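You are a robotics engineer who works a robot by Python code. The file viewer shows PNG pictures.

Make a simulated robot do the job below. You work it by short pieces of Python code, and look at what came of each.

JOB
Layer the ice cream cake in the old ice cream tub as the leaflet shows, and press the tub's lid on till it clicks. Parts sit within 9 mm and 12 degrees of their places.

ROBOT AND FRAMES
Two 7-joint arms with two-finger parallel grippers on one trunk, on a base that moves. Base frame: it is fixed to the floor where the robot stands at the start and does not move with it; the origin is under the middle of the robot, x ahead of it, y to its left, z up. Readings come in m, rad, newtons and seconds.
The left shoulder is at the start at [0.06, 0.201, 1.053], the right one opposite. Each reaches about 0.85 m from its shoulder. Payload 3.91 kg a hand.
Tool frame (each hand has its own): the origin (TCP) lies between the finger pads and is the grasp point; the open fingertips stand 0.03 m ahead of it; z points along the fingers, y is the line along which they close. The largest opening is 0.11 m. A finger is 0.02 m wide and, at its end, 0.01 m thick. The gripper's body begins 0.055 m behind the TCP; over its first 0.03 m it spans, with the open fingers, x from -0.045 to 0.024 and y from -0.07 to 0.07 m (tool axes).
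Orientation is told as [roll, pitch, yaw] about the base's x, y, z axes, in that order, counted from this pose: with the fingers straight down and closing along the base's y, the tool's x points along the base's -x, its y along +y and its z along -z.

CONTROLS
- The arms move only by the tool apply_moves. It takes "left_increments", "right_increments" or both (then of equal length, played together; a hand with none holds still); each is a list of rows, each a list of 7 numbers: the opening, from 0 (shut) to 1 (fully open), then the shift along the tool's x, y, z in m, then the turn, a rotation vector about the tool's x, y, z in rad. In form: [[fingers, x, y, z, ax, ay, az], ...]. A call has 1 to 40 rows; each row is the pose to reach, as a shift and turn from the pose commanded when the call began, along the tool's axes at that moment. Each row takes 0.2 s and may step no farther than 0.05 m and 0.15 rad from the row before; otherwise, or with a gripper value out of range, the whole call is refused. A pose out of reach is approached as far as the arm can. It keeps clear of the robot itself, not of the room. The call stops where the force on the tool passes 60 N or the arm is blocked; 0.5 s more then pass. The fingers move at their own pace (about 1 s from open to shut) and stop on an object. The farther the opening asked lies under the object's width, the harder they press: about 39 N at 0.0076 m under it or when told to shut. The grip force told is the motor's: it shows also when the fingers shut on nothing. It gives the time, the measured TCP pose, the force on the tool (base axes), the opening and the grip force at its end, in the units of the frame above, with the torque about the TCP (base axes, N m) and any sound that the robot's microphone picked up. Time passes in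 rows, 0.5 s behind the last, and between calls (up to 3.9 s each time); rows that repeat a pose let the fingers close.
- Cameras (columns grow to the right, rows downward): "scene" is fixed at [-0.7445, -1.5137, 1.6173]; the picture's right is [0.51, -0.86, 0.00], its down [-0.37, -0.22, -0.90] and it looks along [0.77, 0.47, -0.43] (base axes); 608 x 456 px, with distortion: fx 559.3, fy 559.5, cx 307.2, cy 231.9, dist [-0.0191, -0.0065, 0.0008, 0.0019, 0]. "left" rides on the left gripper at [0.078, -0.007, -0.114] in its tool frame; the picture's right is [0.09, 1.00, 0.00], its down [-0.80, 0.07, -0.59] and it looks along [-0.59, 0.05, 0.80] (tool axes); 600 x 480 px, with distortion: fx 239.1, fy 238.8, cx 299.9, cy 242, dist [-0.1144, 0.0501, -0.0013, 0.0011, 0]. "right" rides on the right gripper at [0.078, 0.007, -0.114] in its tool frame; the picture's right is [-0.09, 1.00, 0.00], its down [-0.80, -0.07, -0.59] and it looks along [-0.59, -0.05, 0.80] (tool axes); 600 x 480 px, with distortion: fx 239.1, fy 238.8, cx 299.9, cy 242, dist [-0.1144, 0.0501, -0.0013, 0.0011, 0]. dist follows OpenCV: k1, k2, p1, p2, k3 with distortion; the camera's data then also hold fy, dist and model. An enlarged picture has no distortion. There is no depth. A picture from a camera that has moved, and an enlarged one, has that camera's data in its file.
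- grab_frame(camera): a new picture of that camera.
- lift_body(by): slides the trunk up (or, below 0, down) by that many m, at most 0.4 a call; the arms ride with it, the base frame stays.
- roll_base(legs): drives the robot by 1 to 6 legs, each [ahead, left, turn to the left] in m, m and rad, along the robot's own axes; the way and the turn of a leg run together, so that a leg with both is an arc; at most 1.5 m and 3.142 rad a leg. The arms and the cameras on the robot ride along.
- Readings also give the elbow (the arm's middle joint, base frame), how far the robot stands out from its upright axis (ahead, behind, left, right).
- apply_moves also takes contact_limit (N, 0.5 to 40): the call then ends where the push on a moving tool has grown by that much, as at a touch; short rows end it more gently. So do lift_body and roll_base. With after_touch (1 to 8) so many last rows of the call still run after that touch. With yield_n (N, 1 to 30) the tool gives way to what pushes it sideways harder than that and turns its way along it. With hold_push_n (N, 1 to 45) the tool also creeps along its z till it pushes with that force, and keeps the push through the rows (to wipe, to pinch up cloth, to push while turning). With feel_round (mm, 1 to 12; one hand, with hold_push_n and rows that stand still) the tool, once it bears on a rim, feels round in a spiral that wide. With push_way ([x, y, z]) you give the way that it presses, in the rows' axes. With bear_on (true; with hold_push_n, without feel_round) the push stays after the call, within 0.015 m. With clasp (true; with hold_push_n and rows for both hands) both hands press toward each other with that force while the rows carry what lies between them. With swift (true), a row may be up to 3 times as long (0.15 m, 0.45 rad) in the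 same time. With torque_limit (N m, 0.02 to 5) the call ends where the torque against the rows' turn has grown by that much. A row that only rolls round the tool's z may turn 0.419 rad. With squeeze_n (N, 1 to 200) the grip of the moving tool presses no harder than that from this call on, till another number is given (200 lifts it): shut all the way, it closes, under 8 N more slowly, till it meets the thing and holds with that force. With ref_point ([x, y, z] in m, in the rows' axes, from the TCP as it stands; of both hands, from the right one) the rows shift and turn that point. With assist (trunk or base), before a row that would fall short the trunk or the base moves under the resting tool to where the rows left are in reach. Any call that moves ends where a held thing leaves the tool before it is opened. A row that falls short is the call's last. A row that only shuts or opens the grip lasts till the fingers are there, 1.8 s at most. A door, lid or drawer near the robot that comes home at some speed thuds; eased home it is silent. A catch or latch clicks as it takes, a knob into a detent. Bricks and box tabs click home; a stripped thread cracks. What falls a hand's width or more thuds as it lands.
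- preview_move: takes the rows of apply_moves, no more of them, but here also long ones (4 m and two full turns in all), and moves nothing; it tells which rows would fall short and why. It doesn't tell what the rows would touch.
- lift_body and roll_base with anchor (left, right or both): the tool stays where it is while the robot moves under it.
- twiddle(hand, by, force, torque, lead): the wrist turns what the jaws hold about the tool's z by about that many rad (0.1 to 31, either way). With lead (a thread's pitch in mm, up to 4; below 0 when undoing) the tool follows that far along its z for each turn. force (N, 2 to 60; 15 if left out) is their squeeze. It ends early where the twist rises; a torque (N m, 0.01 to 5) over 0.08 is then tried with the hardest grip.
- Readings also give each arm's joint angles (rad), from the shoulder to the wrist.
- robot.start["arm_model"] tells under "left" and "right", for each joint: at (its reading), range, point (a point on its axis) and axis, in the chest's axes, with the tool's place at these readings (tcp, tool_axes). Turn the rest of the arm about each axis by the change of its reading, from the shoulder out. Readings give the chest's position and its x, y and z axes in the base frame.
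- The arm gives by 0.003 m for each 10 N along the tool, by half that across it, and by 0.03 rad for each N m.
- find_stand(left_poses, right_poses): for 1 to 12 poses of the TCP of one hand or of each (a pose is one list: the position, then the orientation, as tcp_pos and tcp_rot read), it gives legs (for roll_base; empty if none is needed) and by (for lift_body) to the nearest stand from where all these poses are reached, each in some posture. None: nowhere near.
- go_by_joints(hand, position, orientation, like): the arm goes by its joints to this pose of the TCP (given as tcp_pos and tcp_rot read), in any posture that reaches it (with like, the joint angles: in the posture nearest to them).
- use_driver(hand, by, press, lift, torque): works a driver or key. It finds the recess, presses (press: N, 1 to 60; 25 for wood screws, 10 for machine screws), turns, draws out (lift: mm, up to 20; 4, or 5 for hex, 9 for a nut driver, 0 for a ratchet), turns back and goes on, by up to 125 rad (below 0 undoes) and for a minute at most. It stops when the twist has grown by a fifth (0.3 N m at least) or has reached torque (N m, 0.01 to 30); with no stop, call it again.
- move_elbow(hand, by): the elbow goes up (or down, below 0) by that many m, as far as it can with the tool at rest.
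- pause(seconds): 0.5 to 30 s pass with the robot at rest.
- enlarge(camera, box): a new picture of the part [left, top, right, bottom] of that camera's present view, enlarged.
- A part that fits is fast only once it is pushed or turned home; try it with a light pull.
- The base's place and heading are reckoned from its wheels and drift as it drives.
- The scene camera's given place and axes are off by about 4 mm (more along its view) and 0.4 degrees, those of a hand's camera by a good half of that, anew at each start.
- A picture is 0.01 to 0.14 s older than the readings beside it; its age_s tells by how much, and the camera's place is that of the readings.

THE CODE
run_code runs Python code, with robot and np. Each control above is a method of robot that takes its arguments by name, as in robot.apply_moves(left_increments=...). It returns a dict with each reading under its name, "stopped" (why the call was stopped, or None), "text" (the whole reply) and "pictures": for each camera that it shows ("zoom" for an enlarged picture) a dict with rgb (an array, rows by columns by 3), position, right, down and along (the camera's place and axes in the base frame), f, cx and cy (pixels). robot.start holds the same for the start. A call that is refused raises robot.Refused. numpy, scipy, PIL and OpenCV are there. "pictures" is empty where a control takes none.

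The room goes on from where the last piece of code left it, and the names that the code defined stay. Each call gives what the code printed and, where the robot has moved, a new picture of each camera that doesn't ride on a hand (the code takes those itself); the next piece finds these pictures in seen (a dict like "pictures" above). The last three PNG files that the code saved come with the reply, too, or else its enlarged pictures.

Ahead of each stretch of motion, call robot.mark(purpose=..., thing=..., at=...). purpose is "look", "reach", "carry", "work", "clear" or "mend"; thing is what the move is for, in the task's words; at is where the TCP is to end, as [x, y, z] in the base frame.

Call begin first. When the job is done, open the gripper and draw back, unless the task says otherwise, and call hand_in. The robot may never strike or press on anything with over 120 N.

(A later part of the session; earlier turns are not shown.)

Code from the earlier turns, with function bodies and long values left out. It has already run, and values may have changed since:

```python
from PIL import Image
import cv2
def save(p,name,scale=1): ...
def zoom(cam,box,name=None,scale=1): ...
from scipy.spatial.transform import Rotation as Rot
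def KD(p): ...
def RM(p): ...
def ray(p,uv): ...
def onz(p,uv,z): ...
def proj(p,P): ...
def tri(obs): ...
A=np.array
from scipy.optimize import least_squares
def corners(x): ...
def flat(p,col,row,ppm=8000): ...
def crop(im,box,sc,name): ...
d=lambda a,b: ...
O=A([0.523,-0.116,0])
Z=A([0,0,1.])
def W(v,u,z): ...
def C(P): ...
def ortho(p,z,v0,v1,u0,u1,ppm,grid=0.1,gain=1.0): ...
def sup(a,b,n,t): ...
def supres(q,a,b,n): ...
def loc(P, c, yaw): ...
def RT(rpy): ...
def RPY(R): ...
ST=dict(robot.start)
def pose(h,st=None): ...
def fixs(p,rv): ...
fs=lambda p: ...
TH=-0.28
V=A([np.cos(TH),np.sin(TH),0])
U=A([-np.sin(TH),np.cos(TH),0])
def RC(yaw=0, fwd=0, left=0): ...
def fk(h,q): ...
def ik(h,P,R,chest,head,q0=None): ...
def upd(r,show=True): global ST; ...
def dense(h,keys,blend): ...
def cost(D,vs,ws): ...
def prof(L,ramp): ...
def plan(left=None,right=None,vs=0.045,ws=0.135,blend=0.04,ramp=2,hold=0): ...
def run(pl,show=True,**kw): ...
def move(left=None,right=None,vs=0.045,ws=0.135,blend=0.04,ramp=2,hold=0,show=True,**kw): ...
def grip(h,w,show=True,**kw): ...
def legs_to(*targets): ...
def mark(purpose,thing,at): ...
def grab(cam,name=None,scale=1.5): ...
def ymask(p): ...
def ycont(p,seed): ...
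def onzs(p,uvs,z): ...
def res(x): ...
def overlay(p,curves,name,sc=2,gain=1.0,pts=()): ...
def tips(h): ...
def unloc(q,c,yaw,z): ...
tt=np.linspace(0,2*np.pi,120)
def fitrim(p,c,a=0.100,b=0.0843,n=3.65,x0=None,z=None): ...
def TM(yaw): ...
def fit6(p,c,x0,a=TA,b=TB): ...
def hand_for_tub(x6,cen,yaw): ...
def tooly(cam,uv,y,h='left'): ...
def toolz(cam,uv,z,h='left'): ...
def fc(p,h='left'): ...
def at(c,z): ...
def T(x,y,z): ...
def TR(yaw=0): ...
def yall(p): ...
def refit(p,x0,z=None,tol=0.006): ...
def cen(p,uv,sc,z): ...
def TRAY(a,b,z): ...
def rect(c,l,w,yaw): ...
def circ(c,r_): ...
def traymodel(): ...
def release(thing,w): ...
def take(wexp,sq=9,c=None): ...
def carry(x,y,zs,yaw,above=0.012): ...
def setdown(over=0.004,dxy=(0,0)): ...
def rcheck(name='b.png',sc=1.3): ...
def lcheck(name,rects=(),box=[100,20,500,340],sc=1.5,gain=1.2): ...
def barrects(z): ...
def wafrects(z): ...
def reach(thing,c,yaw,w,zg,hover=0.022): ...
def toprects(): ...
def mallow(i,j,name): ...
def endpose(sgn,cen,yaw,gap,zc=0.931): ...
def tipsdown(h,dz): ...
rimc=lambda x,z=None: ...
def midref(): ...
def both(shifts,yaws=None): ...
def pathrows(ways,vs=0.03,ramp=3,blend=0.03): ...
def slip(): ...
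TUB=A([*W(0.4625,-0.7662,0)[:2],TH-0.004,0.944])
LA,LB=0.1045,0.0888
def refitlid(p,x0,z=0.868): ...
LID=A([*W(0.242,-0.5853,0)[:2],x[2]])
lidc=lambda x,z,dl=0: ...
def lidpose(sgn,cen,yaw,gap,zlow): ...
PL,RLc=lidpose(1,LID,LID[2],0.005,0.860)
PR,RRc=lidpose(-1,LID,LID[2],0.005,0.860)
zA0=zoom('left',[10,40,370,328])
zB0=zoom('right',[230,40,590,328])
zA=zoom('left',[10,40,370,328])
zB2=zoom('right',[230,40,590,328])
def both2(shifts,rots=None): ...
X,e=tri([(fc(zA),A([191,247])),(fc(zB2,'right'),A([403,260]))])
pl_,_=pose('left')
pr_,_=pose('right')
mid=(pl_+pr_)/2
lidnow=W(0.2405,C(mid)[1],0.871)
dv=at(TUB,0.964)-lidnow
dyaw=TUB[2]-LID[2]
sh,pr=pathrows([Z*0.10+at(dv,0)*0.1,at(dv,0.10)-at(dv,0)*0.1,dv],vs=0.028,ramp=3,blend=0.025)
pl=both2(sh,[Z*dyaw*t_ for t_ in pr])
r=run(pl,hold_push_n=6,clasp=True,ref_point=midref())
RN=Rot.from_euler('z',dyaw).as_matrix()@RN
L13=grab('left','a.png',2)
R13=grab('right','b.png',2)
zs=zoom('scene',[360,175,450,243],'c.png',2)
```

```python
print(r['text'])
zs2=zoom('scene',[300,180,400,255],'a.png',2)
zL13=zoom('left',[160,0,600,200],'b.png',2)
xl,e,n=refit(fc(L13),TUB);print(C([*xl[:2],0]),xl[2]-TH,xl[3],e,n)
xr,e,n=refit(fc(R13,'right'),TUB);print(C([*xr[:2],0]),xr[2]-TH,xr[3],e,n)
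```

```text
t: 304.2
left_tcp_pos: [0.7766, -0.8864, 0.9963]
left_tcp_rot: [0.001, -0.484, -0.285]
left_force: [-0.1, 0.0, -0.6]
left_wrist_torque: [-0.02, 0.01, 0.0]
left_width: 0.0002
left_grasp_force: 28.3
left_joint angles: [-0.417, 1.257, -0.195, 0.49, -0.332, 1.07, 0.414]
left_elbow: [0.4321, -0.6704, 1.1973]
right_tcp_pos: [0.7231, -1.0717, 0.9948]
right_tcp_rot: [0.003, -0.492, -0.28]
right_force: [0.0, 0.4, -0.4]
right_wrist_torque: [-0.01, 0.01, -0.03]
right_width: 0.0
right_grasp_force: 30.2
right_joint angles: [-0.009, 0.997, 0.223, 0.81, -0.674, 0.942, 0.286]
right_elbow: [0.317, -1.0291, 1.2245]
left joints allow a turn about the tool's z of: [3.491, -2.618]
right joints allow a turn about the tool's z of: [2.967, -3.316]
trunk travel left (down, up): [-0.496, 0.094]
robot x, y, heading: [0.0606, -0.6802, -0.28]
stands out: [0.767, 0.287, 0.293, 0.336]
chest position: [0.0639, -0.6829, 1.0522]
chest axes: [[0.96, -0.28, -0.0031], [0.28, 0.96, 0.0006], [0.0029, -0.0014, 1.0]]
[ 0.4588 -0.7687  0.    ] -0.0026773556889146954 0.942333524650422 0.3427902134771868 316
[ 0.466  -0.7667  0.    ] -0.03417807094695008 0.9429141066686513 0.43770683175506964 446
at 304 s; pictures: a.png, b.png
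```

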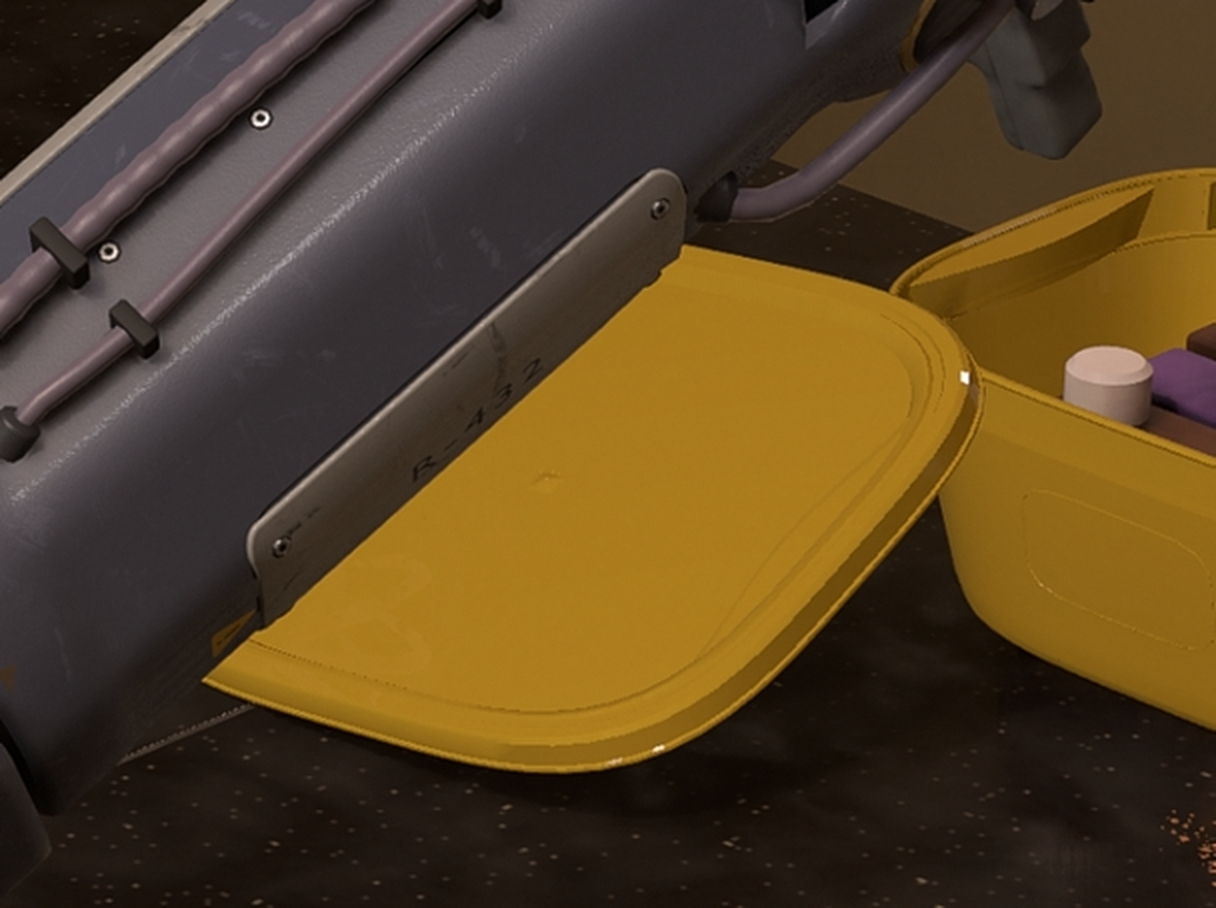

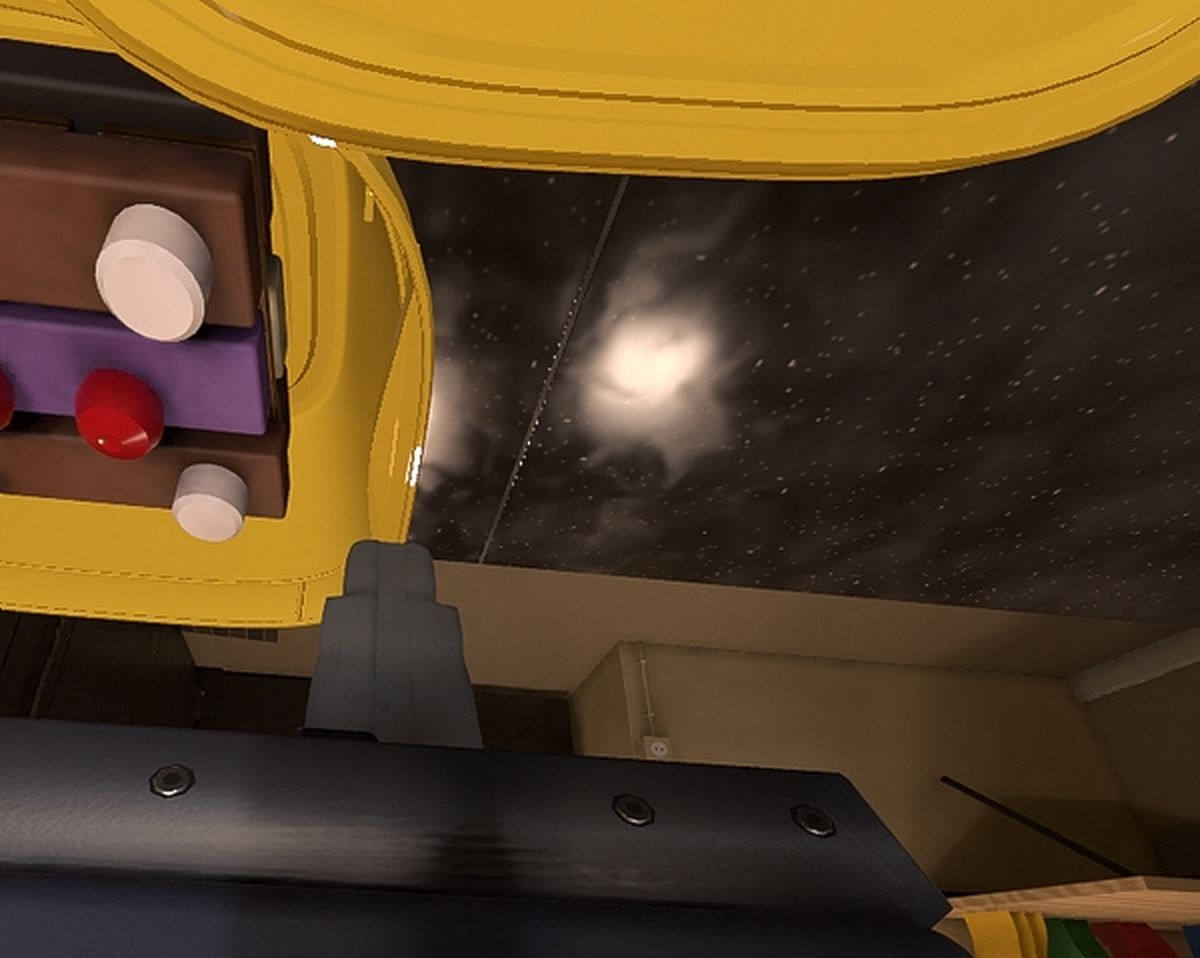

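```python
def sh_(p,t): q=dict(fs(p));q['position']=A(p['position'])+t;return q
kn2=[((426,465),T(0.04,-0.036,0.933)),((623,380),T(0.04,0.036,0.933)),((707,567),T(-0.04,-0.036,0.933))]
so=least_squares(lambda t:np.concatenate([proj(sh_(zs,A([*t,0])),P)[0]-A(uv)/2 for uv,P in kn2]),[0,0]);SOFF=A([*so.x,0]);print(SOFF,so.fun)
fsc=lambda p:sh_(p,SOFF)
def LM(x): return Rot.from_rotvec(V*x[4]-U*x[5]).as_matrix()@TM(x[3])
def planeres(p,uv,x,zl=0,dl=0):
    K,D=KD(p);n=cv2.undistortPointsIter(A(uv,float).reshape(-1,1,2),K,D,None,None,(3,100,1e-9))[:,0];dd=np.c_[n,np.ones(len(n))]@RM(p)@LM(x);o=(p['position']-x[:3])@LM(x)
    return supres((o+dd*((zl-o[2])/dd[:,2])[:,None])[:,:2],LA+dl,LB+dl,3.65)*1000
def ptres(p,uv,x,q):
    o,d_=ray(p,uv);P=x[:3]+LM(x)@A(q);return ((P-o)-d_*((P-o)@d_))*1000
e1=A([(203,682),(300,718),(420,755),(540,772),(640,760),(740,707),(850,595),(940,490),(983,410)])/2
e2=A([(70,2),(130,60),(220,112),(330,143),(500,166),(700,178),(880,179),(1000,162),(1120,124),(1198,80)])/2
sl=least_squares(lambda x:np.r_[planeres(fsc(zs2),e1,x),planeres(fc(zL13),e2,x),ptres(fsc(zs2),A([546,480])/2,x,[0,0,0.007])],[*W(0.32,-0.645,0.90),TH,0,0.49])
XL=sl.x;print(C(XL[:3]),XL[3]-TH,XL[4:],sl.fun.round(1))
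lid3=lambda x,zl=0,dl=0: x[:3]+np.c_[sup(LA+dl,LB+dl,3.65,tt),np.full(len(tt),zl)]@LM(x).T
print(C(lid3(XL)).min(0),C(lid3(XL)).max(0))
overlay(fsc(zs2),[lid3(XL),rimc(TUB,0.943)],'a.png',1.6);
```

```text
[-0.0081 -0.0139  0.    ] [ 0.4863 -0.8642  0.2767  0.4294 -0.7327  0.4731]
[ 0.3134 -0.6397  0.9023] 0.03498081054927435 [-0.0997  0.4435] [ 0.6  0.5  0.6 -1.1 -0.9 -0.1  0.1  0.5  0.4  0.2  0.5  0.1 -0.7 -0.6 -0.2 -0.2 -0.3  0.8  1.4  0.2  1.4  1.7]
[ 0.2331 -0.7446  0.8593] [ 0.3938 -0.5346  0.9453]
at 304 s; pictures: a.png
```

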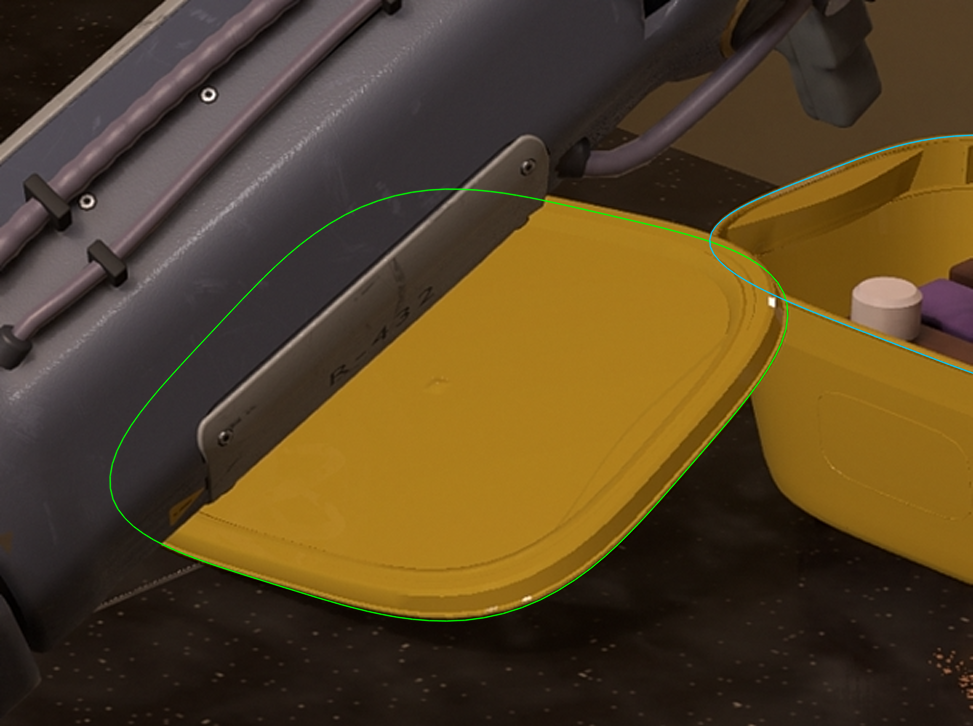

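```python
PIT2=0.47
def lidpose3(sgn,x,gap,up=0.0):
    Q=Rot.from_rotvec(V*x[4]-U*x[5]).as_matrix()@Rot.from_euler('z',x[3]-TH).as_matrix();R=Q@RC(0,PIT2,0)
    tip=x[:3]+LM(x)@A([sgn*(0.1145+gap),0.0035,-0.001+up]);return tip-R@A([0,0,0.03]),R
PL,RLc=lidpose3(1,XL,0.012,0.035);PR,RRc=lidpose3(-1,XL,0.012,0.035);print(C(PL),C(PR))
Rm=RC(0,0.65,-0.04)
pl=plan(left=[(W(0.35,-0.56,1.02),Rm,0),(PL,RLc,0)],right=[(W(0.33,-0.80,1.015),Rm,0),(PR,RRc,0)],blend=0.03,vs=0.025,ws=0.05)
print(len(pl['left_increments']),robot.preview_move(**pl)['text'])
# clearance of the hand cameras and bodies along that path
for h in ('left','right'):
    p,R=pose(h);o=[]
    for row in pl[h+'_increments']:
        P_=p+R@A(row[1:4]);R_=R@Rot.from_rotvec(row[4:]).as_matrix();o.append(np.r_[C(P_+R_@A([0.01,0,0.03])),C(P_+R_@A([0.078,0,-0.114])),C(P_+R_@A([0.024,-0.07 if h=='left' else 0.07,-0.055]))])
    print(h);print(A(o)[::2].round(3))
    P_,R_=lidpose3(1 if h=='left' else -1,XL,0);print('grasp cam',C(P_+R_@A([0.078,0,-0.114])))
```

```text
[ 0.2771 -0.5087  0.9385] [ 0.2796 -0.7601  0.9666]
14 every row is in reach
left
[[ 0.457 -0.665  0.966  0.329 -0.664  1.061  0.404 -0.734  1.035]
 [ 0.431 -0.637  0.973  0.299 -0.636  1.062  0.375 -0.706  1.039]
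 [ 0.4   -0.604  0.98   0.263 -0.601  1.063  0.341 -0.672  1.045]
 [ 0.368 -0.57   0.986  0.228 -0.568  1.061  0.306 -0.638  1.048]
 [ 0.341 -0.546  0.966  0.194 -0.543  1.028  0.274 -0.613  1.025]
 [ 0.318 -0.529  0.939  0.166 -0.526  0.988  0.247 -0.595  0.993]
 [ 0.299 -0.514  0.917  0.144 -0.512  0.953  0.224 -0.58   0.966]]
grasp cam [ 0.1543 -0.5244  0.9165]
right
[[ 0.455 -0.86   0.965  0.327 -0.86   1.058  0.402 -0.79   1.033]
 [ 0.424 -0.844  0.97   0.291 -0.843  1.059  0.368 -0.773  1.035]
 [ 0.385 -0.824  0.977  0.248 -0.822  1.059  0.326 -0.753  1.038]
 [ 0.348 -0.804  0.981  0.206 -0.801  1.054  0.285 -0.732  1.037]
 [ 0.326 -0.788  0.97   0.179 -0.785  1.03   0.258 -0.715  1.019]
 [ 0.312 -0.776  0.955  0.16  -0.773  1.003  0.239 -0.702  0.996]
 [ 0.3   -0.765  0.943  0.145 -0.763  0.979  0.224 -0.692  0.977]]
grasp cam [ 0.1565 -0.752   0.942 ]
at 304 s; pictures: scene
```

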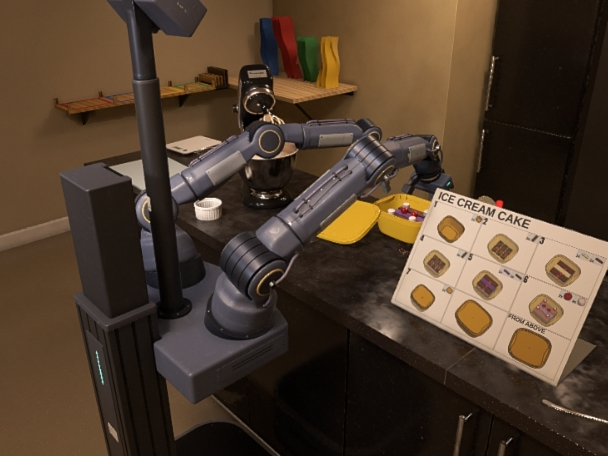

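```python
mark('mend',"tub's lid",lidpose3(1,XL,0.006)[0])
r=run(pl);print(ST['left_joint angles'],ST['right_joint angles'])
zA=zoom('left',[10,20,370,308]);zB2=zoom('right',[230,20,590,308])
overlay(fc(zA),[lid3(XL),lid3(XL,0.010,-0.002)],'a.png',1.8,pts=[XL[:3]+LM(XL)@A([0,0,0.007])])
overlay(fc(zB2,'right'),[lid3(XL),lid3(XL,0.010,-0.002)],'b.png',1.8,pts=[XL[:3]+LM(XL)@A([0,0,0.007])]);
```

```text
t 307.7 stopped None base [-0.2885 -0.67  ] 0.0 chest z 1.0519 {"left joints allow a turn about the tool's z of": [5.236, -5.411], "right joints allow a turn about the tool's z of": [1.047, -6.283]}
  left [ 0.2768 -0.5073  0.9385] rot [-0.182 -0.899  0.151] w 0.0002 g 27.8 F [0.4, 0.6, -0.9] T [0.01, -0.04, 0.0] elb [-0.05 -0.55  1.33]
  right [ 0.2784 -0.7601  0.9669] rot [-0.18  -0.903  0.149] w 0.0 g 30.3 F [0.1, -0.4, 0.5] T [-0.02, -0.01, 0.03] elb [-0.05 -0.84  1.34]
[-0.757, 0.827, -0.883, 2.039, -0.401, -0.443, 0.702] [-0.627, 0.696, -0.323, 1.941, -2.065, 0.489, 2.159]
at 308 s; pictures: scene, a.png, b.png
```

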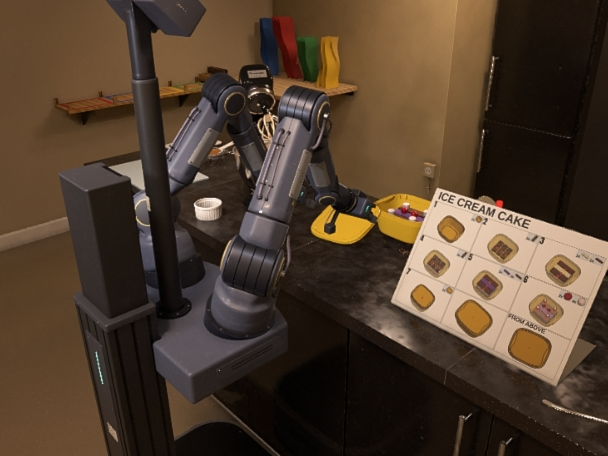

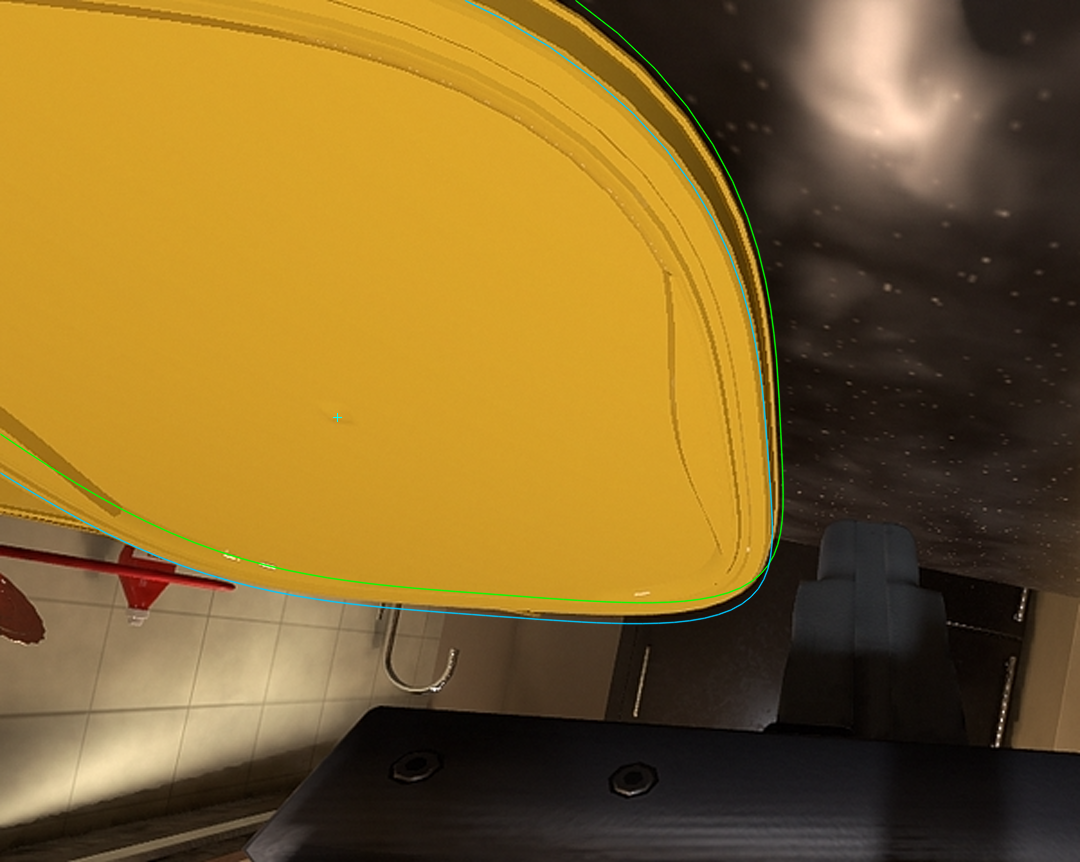

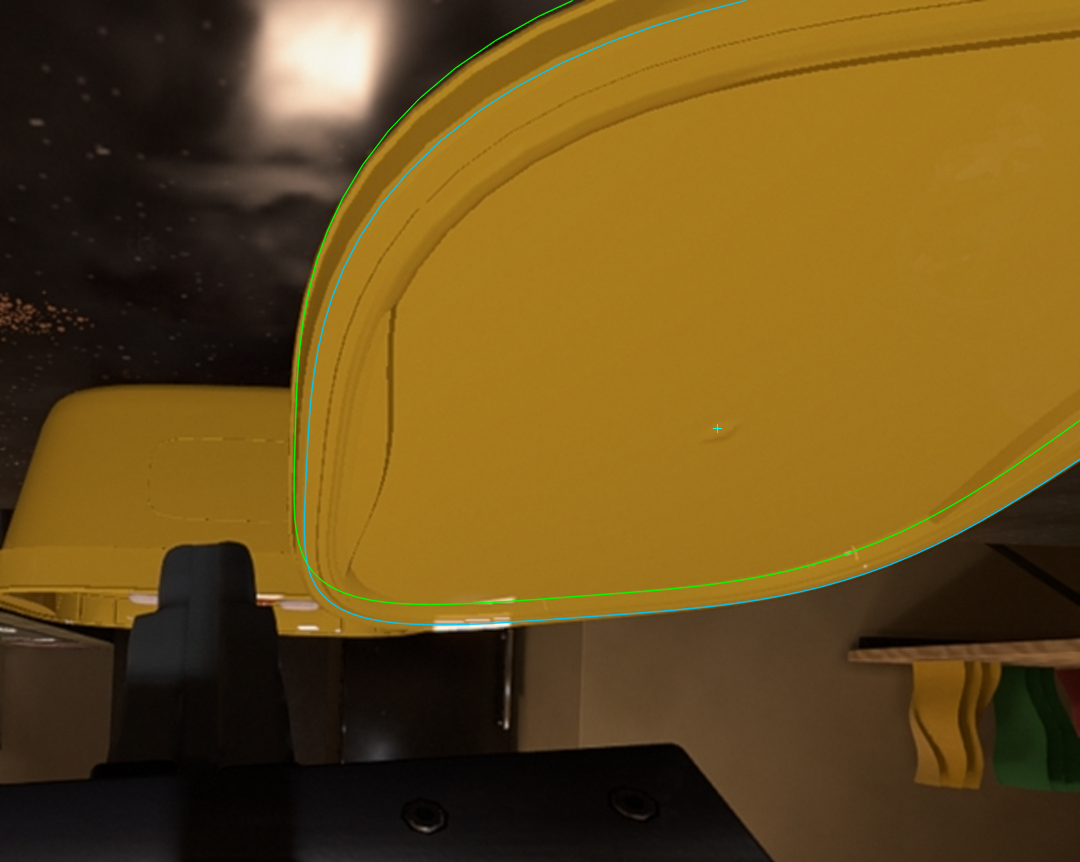

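```python
XL[4]=-0.108;XL[:3]+=V*0.0005-U*0.0005
PL,RLc=lidpose3(1,XL,0.0045);PR,RRc=lidpose3(-1,XL,0.0045)
pl=plan(left=[(PL,RLc,0)],right=[(PR,RRc,0)],vs=0.008,ramp=1);print(robot.preview_move(**pl)['text'])
r=run(pl);print(ST['left_joint angles'],ST['right_joint angles'])
def tiploc(x):
    return [(pose(h)[0]+pose(h)[1]@A([0,0,0.03])-x[:3])@LM(x) for h in ('left','right')]
tl=tiploc(XL);print(tl)
zA=zoom('left',[10,40,370,328]);zB2=zoom('right',[230,40,590,328])
Image.fromarray(np.hstack([overlay(fc(zB2,'right'),[lid3(XL)],None,1),overlay(fc(zA),[lid3(XL)],None,1)])).save('b.png')
assert abs(tl[0][0]+tl[1][0])<0.005 and abs(tl[0][2]-tl[1][2])<0.004 and abs(tl[0][1]-tl[1][1])<0.005
RN=RLc.copy()
r=run(both2([np.zeros(3)]*7),hold_push_n=14,clasp=True,ref_point=midref());print(tiploc(XL))
zA1=zoom('left',[10,40,370,328]);zB1=zoom('right',[230,40,590,328])
Image.fromarray(np.vstack([np.hstack([zB0['rgb'],zA0['rgb']]),np.hstack([zB1['rgb'],zA1['rgb']])]).astype(np.uint8)).save('a.png')
zoom('scene',[300,180,400,255],'c.png',1.6);
```

```text
every row is in reach
t 309.3 stopped None base [-0.2884 -0.67  ] 0.0 chest z 1.0519 {"left joints allow a turn about the tool's z of": [5.061, -5.411], "right joints allow a turn about the tool's z of": [2.094, -6.283]}
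  left [ 0.2936 -0.5203  0.9065] rot [-0.19  -0.904  0.159] w 0.0002 g 27.9 F [-0.4, -0.5, -1.2] T [0.0, -0.01, 0.0] elb [-0.02 -0.57  1.3 ]
  right [ 0.2948 -0.7565  0.9387] rot [-0.201 -0.9    0.162] w 0.0 g 30.3 F [-0.5, -0.3, 0.2] T [0.0, -0.02, 0.02] elb [-0.02 -0.83  1.32]
[-0.717, 0.953, -0.845, 1.976, -0.332, -0.497, 0.71] [-0.572, 0.801, -0.298, 1.883, -2.157, 0.511, 2.25]
[array([ 0.1187,  0.004 , -0.0017]), array([-0.1199,  0.0049,  0.002 ])]
t 310.8 stopped None base [-0.2884 -0.67  ] 0.0 chest z 1.0519 {'left_mean force': [2.99, 10.34, -0.53], 'right_mean force': [-3.28, -9.85, 1.66], "left joints allow a turn about the tool's z of": [5.236, -5.236], "right joints allow a turn about the tool's z of": [2.094, -2.269]}
  left [ 0.2928 -0.5271  0.908 ] rot [-0.171 -0.903  0.163] w 0.0002 g 27.8 F [4.3, 13.7, -0.6] T [0.23, -0.06, 0.27] elb [-0.02 -0.58  1.3 ]
  right [ 0.2947 -0.7495  0.9343] rot [-0.218 -0.897  0.157] w 0.0 g 29.9 F [-4.7, -14.0, 1.7] T [-0.22, 0.08, -0.24] elb [-0.03 -0.82  1.32]
[array([ 0.1124,  0.0035, -0.0007]), array([-0.1131,  0.0033, -0.0012])]
at 311 s; pictures: scene, b.png, a.png, c.png
```

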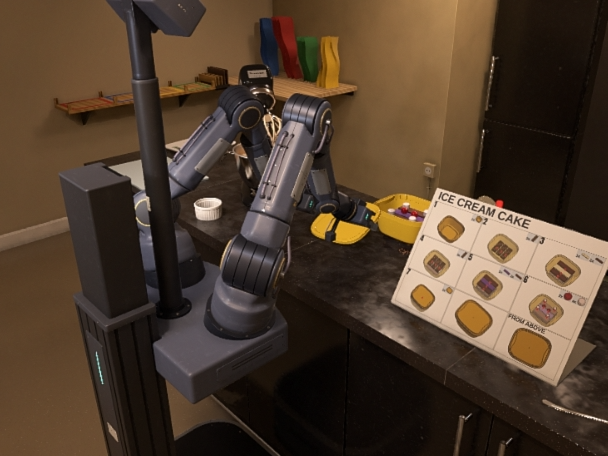

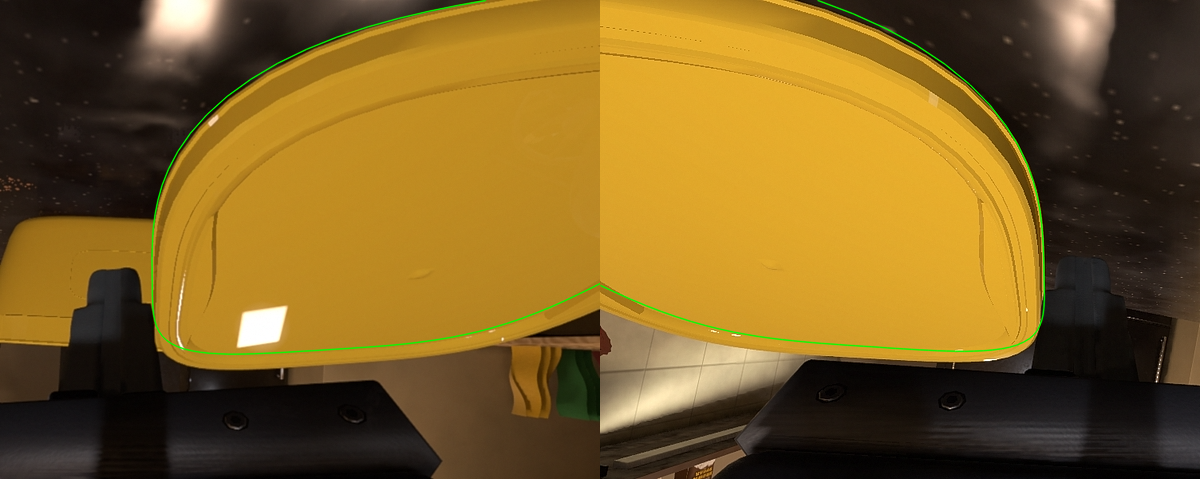

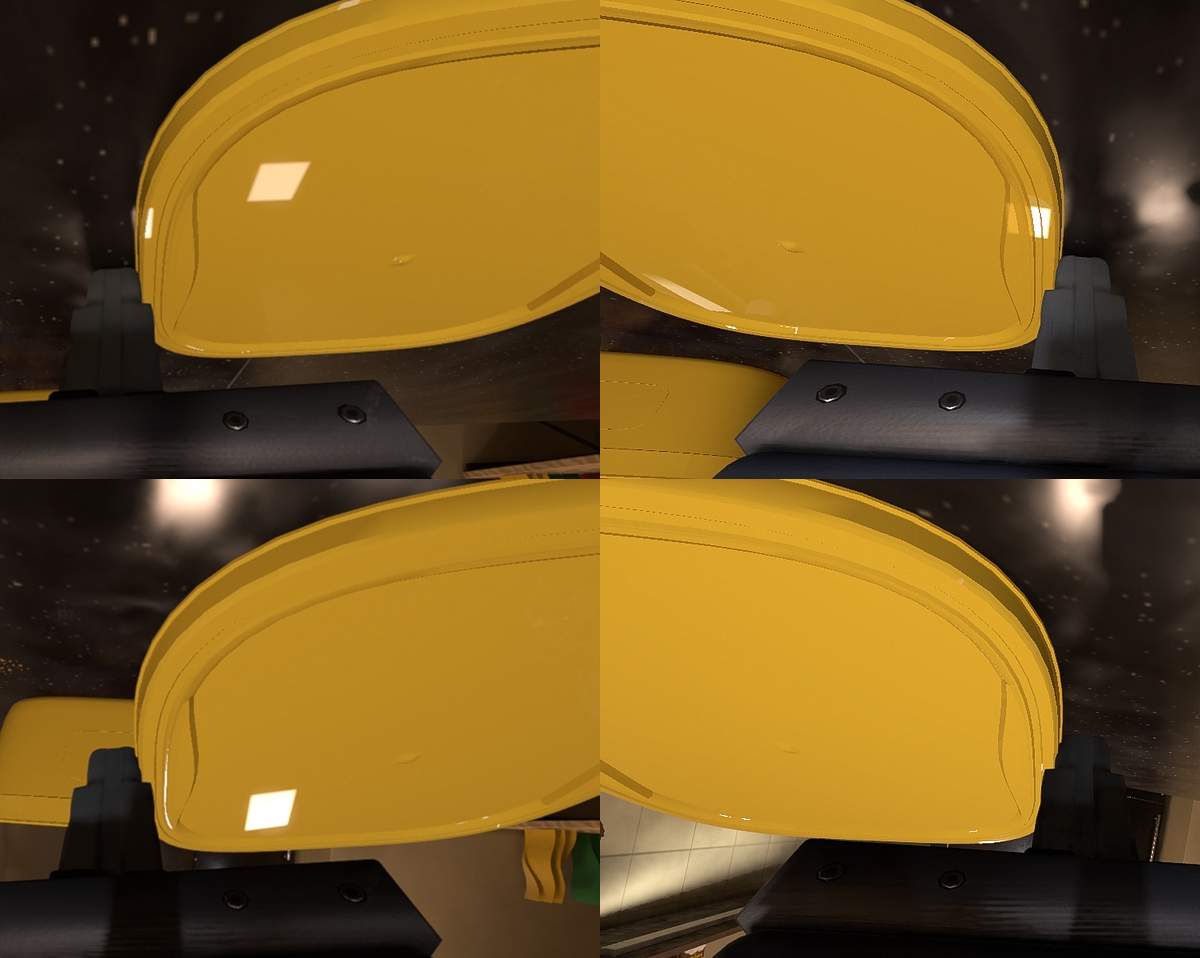

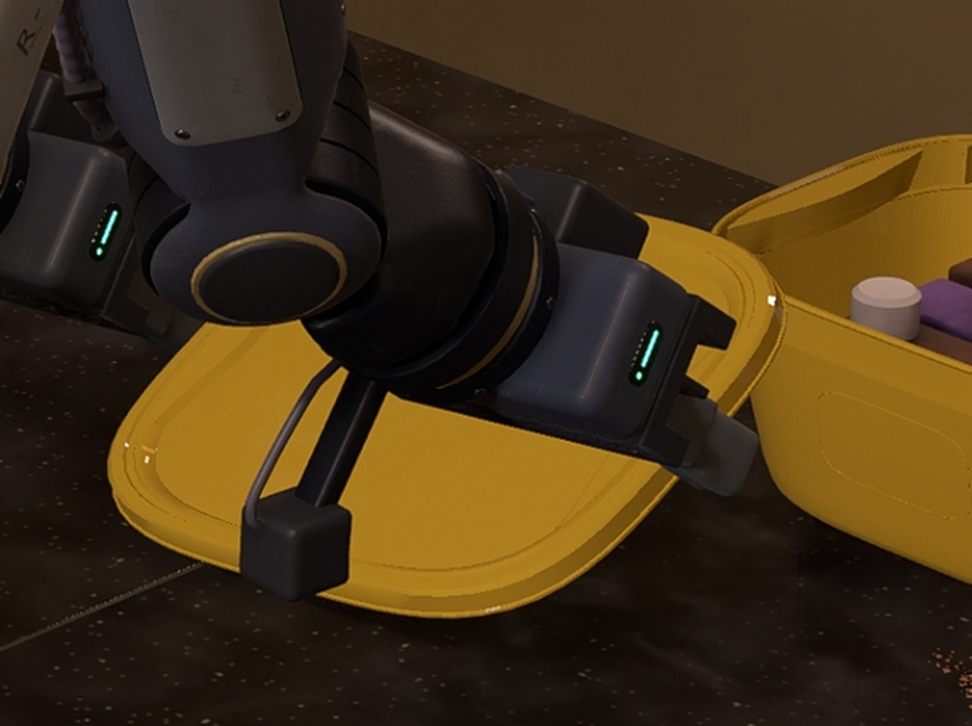

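```python
def refpt(c): return (RN.T@(c-pose('right')[0])).tolist()
def tcp_rows(shifts,rots,c):
    out={}
    for h in ('left','right'):
        p,_=pose(h);out[h+'_increments']=[[0,*(RN.T@(s_+Rot.from_rotvec(w).as_matrix()@(p-c)-(p-c))).tolist(),*(RN.T@w).tolist()] for s_,w in zip(shifts,rots)]
    return out
wv=Rot.from_matrix(TM(TUB[2])@LM(XL).T).as_rotvec();print(wv)
c0=XL[:3].copy();dvv=W(0.315,-0.648,0.968)-c0
n=24;tq=np.arange(1,n+1)/n;sm=lambda t:np.clip(t,0,1)**2*(3-2*np.clip(t,0,1))
fr=np.r_[np.zeros(3),prof(n-3-2,2)];assert len(fr)==n
sh=[Z*0.018*sm(t_*n/5)+(dvv-Z*0.018)*f_ for t_,f_ in zip(tq,fr)];ro=[wv*f_ for f_ in fr]
t_=robot.preview_move(**tcp_rows(sh,ro,c0))['text'];print(t_);assert t_.startswith('every')
mark('carry',"tub's lid",lidpose(1,TUB,TUB[2],0,0.933)[0])
r=run(both2(sh,ro),hold_push_n=15,clasp=True,ref_point=refpt(c0));print(ST['left_joint angles'],ST['right_joint angles'])
if not r['stopped']: RN=Rot.from_rotvec(wv).as_matrix()@RN
zA=zoom('left',[10,40,370,328]);zB2=zoom('right',[230,40,590,328])
Image.fromarray(np.vstack([np.hstack([zB1['rgb'],zA1['rgb']]),np.hstack([zB2['rgb'],zA['rgb']])]).astype(np.uint8)).save('a.png')
zs=zoom('scene',[300,150,440,255],'c.png',1.8);
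```

```text
[ 0.234   0.3919 -0.0383]
every row is in reach
t 316.1 stopped None base [-0.2884 -0.67  ] 0.0 chest z 1.0519 {"left joints allow a turn about the tool's z of": [3.84, -3.491], "right joints allow a turn about the tool's z of": [3.491, -4.014]}
  left [ 0.3051 -0.535   0.9926] rot [ 0.021 -0.47  -0.001] w 0.0002 g 28.0 F [4.8, 14.7, 0.0] T [0.35, -0.04, 0.13] elb [-0.05 -0.47  1.34]
  right [ 0.3057 -0.761   0.9943] rot [-0.024 -0.469 -0.004] w 0.0 g 29.7 F [-4.3, -15.0, 0.2] T [-0.31, 0.09, -0.13] elb [-0.02 -0.91  1.32]
[-0.482, 0.648, -0.354, 1.573, -0.419, 0.588, 0.471] [-0.295, 0.688, 0.065, 1.518, -0.817, 0.749, 0.822]
at 316 s; pictures: scene, a.png, c.png
```

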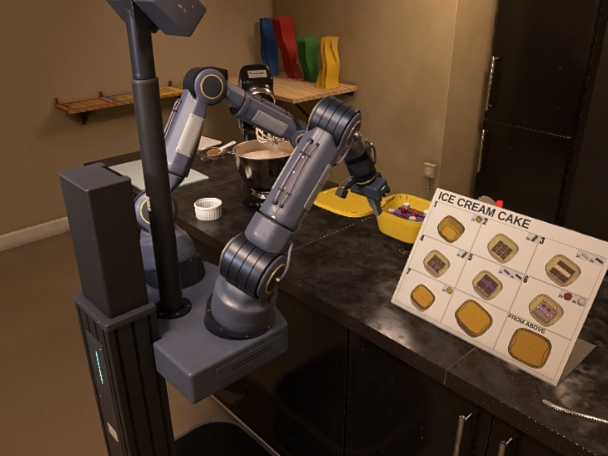

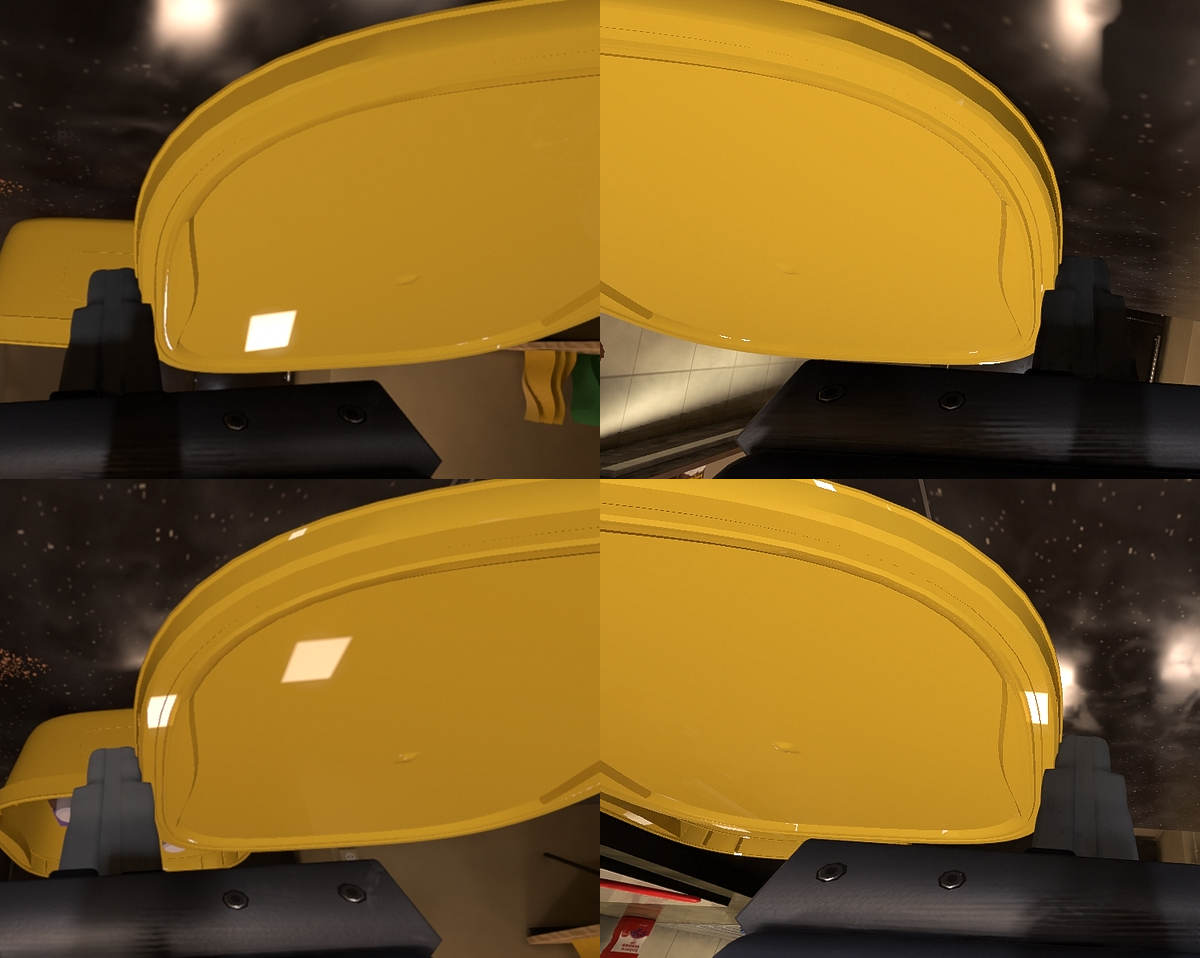

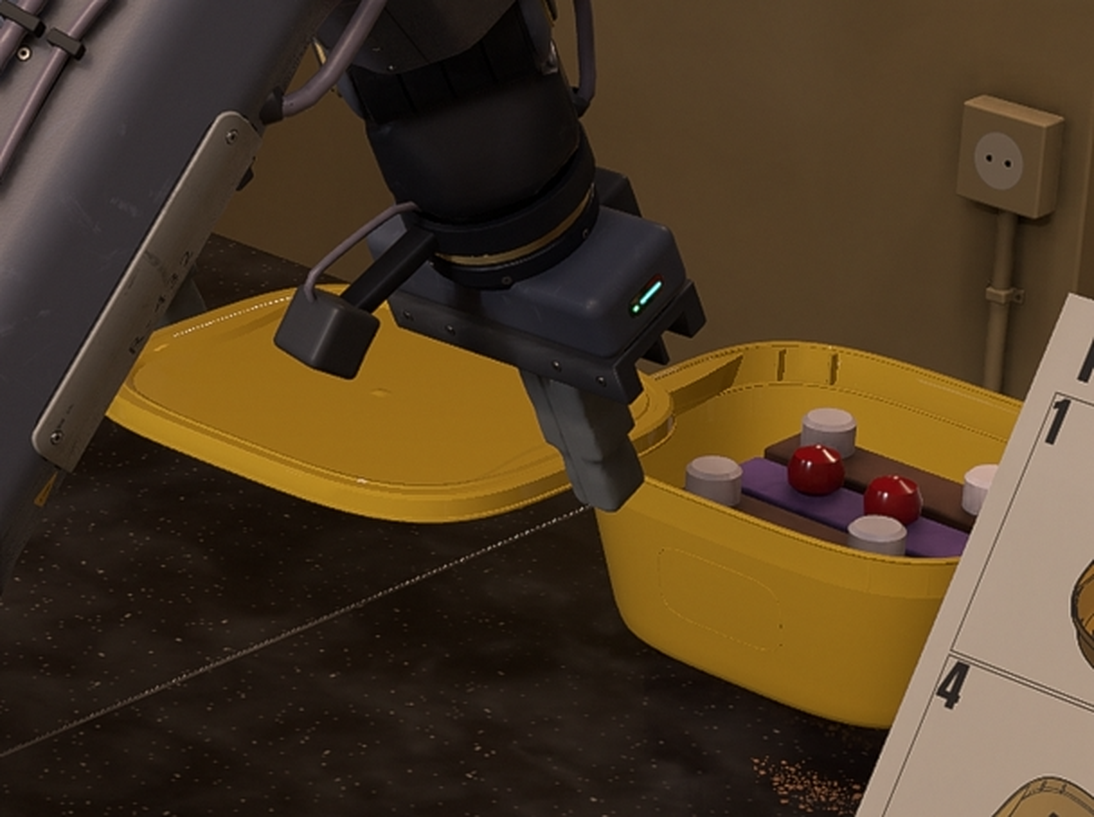

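```python
mid=(pose('left')[0]+pose('right')[0])/2
LOFF=W(0.315,-0.648,0.968)-mid;print(C(LOFF+O))
c0=mid+LOFF;dvv=at(TUB,0.962)-c0
sh,_=pathrows([at(dvv,0)*0.9,dvv],vs=0.010,ramp=4,blend=0.008);print(len(sh))
t_=robot.preview_move(**both2(sh))['text'];print(t_);assert t_.startswith('every')
r=run(both2(sh),hold_push_n=16,clasp=True,ref_point=refpt(c0))
L14=grab('left');R14=grab('right')
zA=zoom('left',[0,0,360,288],'a.png',2);zB2=zoom('right',[240,0,600,288],'b.png',2)
zs=zoom('scene',[360,175,450,243],'c.png',2)
```

```text
[ 0.0096 -0.     -0.0254]
23
every row is in reach
t 321.1 stopped None base [-0.2884 -0.67  ] 0.0 chest z 1.0517 {"left joints allow a turn about the tool's z of": [3.491, -2.793], "right joints allow a turn about the tool's z of": [2.967, -3.316]}
  left [ 0.4543 -0.6552  0.9864] rot [ 0.025 -0.472 -0.001] w 0.0002 g 27.5 F [4.4, 15.0, -0.1] T [0.33, -0.1, 0.15] elb [ 0.06 -0.56  1.2 ]
  right [ 0.4533 -0.8795  0.9872] rot [-0.025 -0.47  -0.003] w 0.0 g 30.1 F [-5.2, -14.7, 0.0] T [-0.32, 0.13, -0.17] elb [ 0.05 -0.94  1.22]
at 321 s; pictures: scene, a.png, b.png, c.png
```

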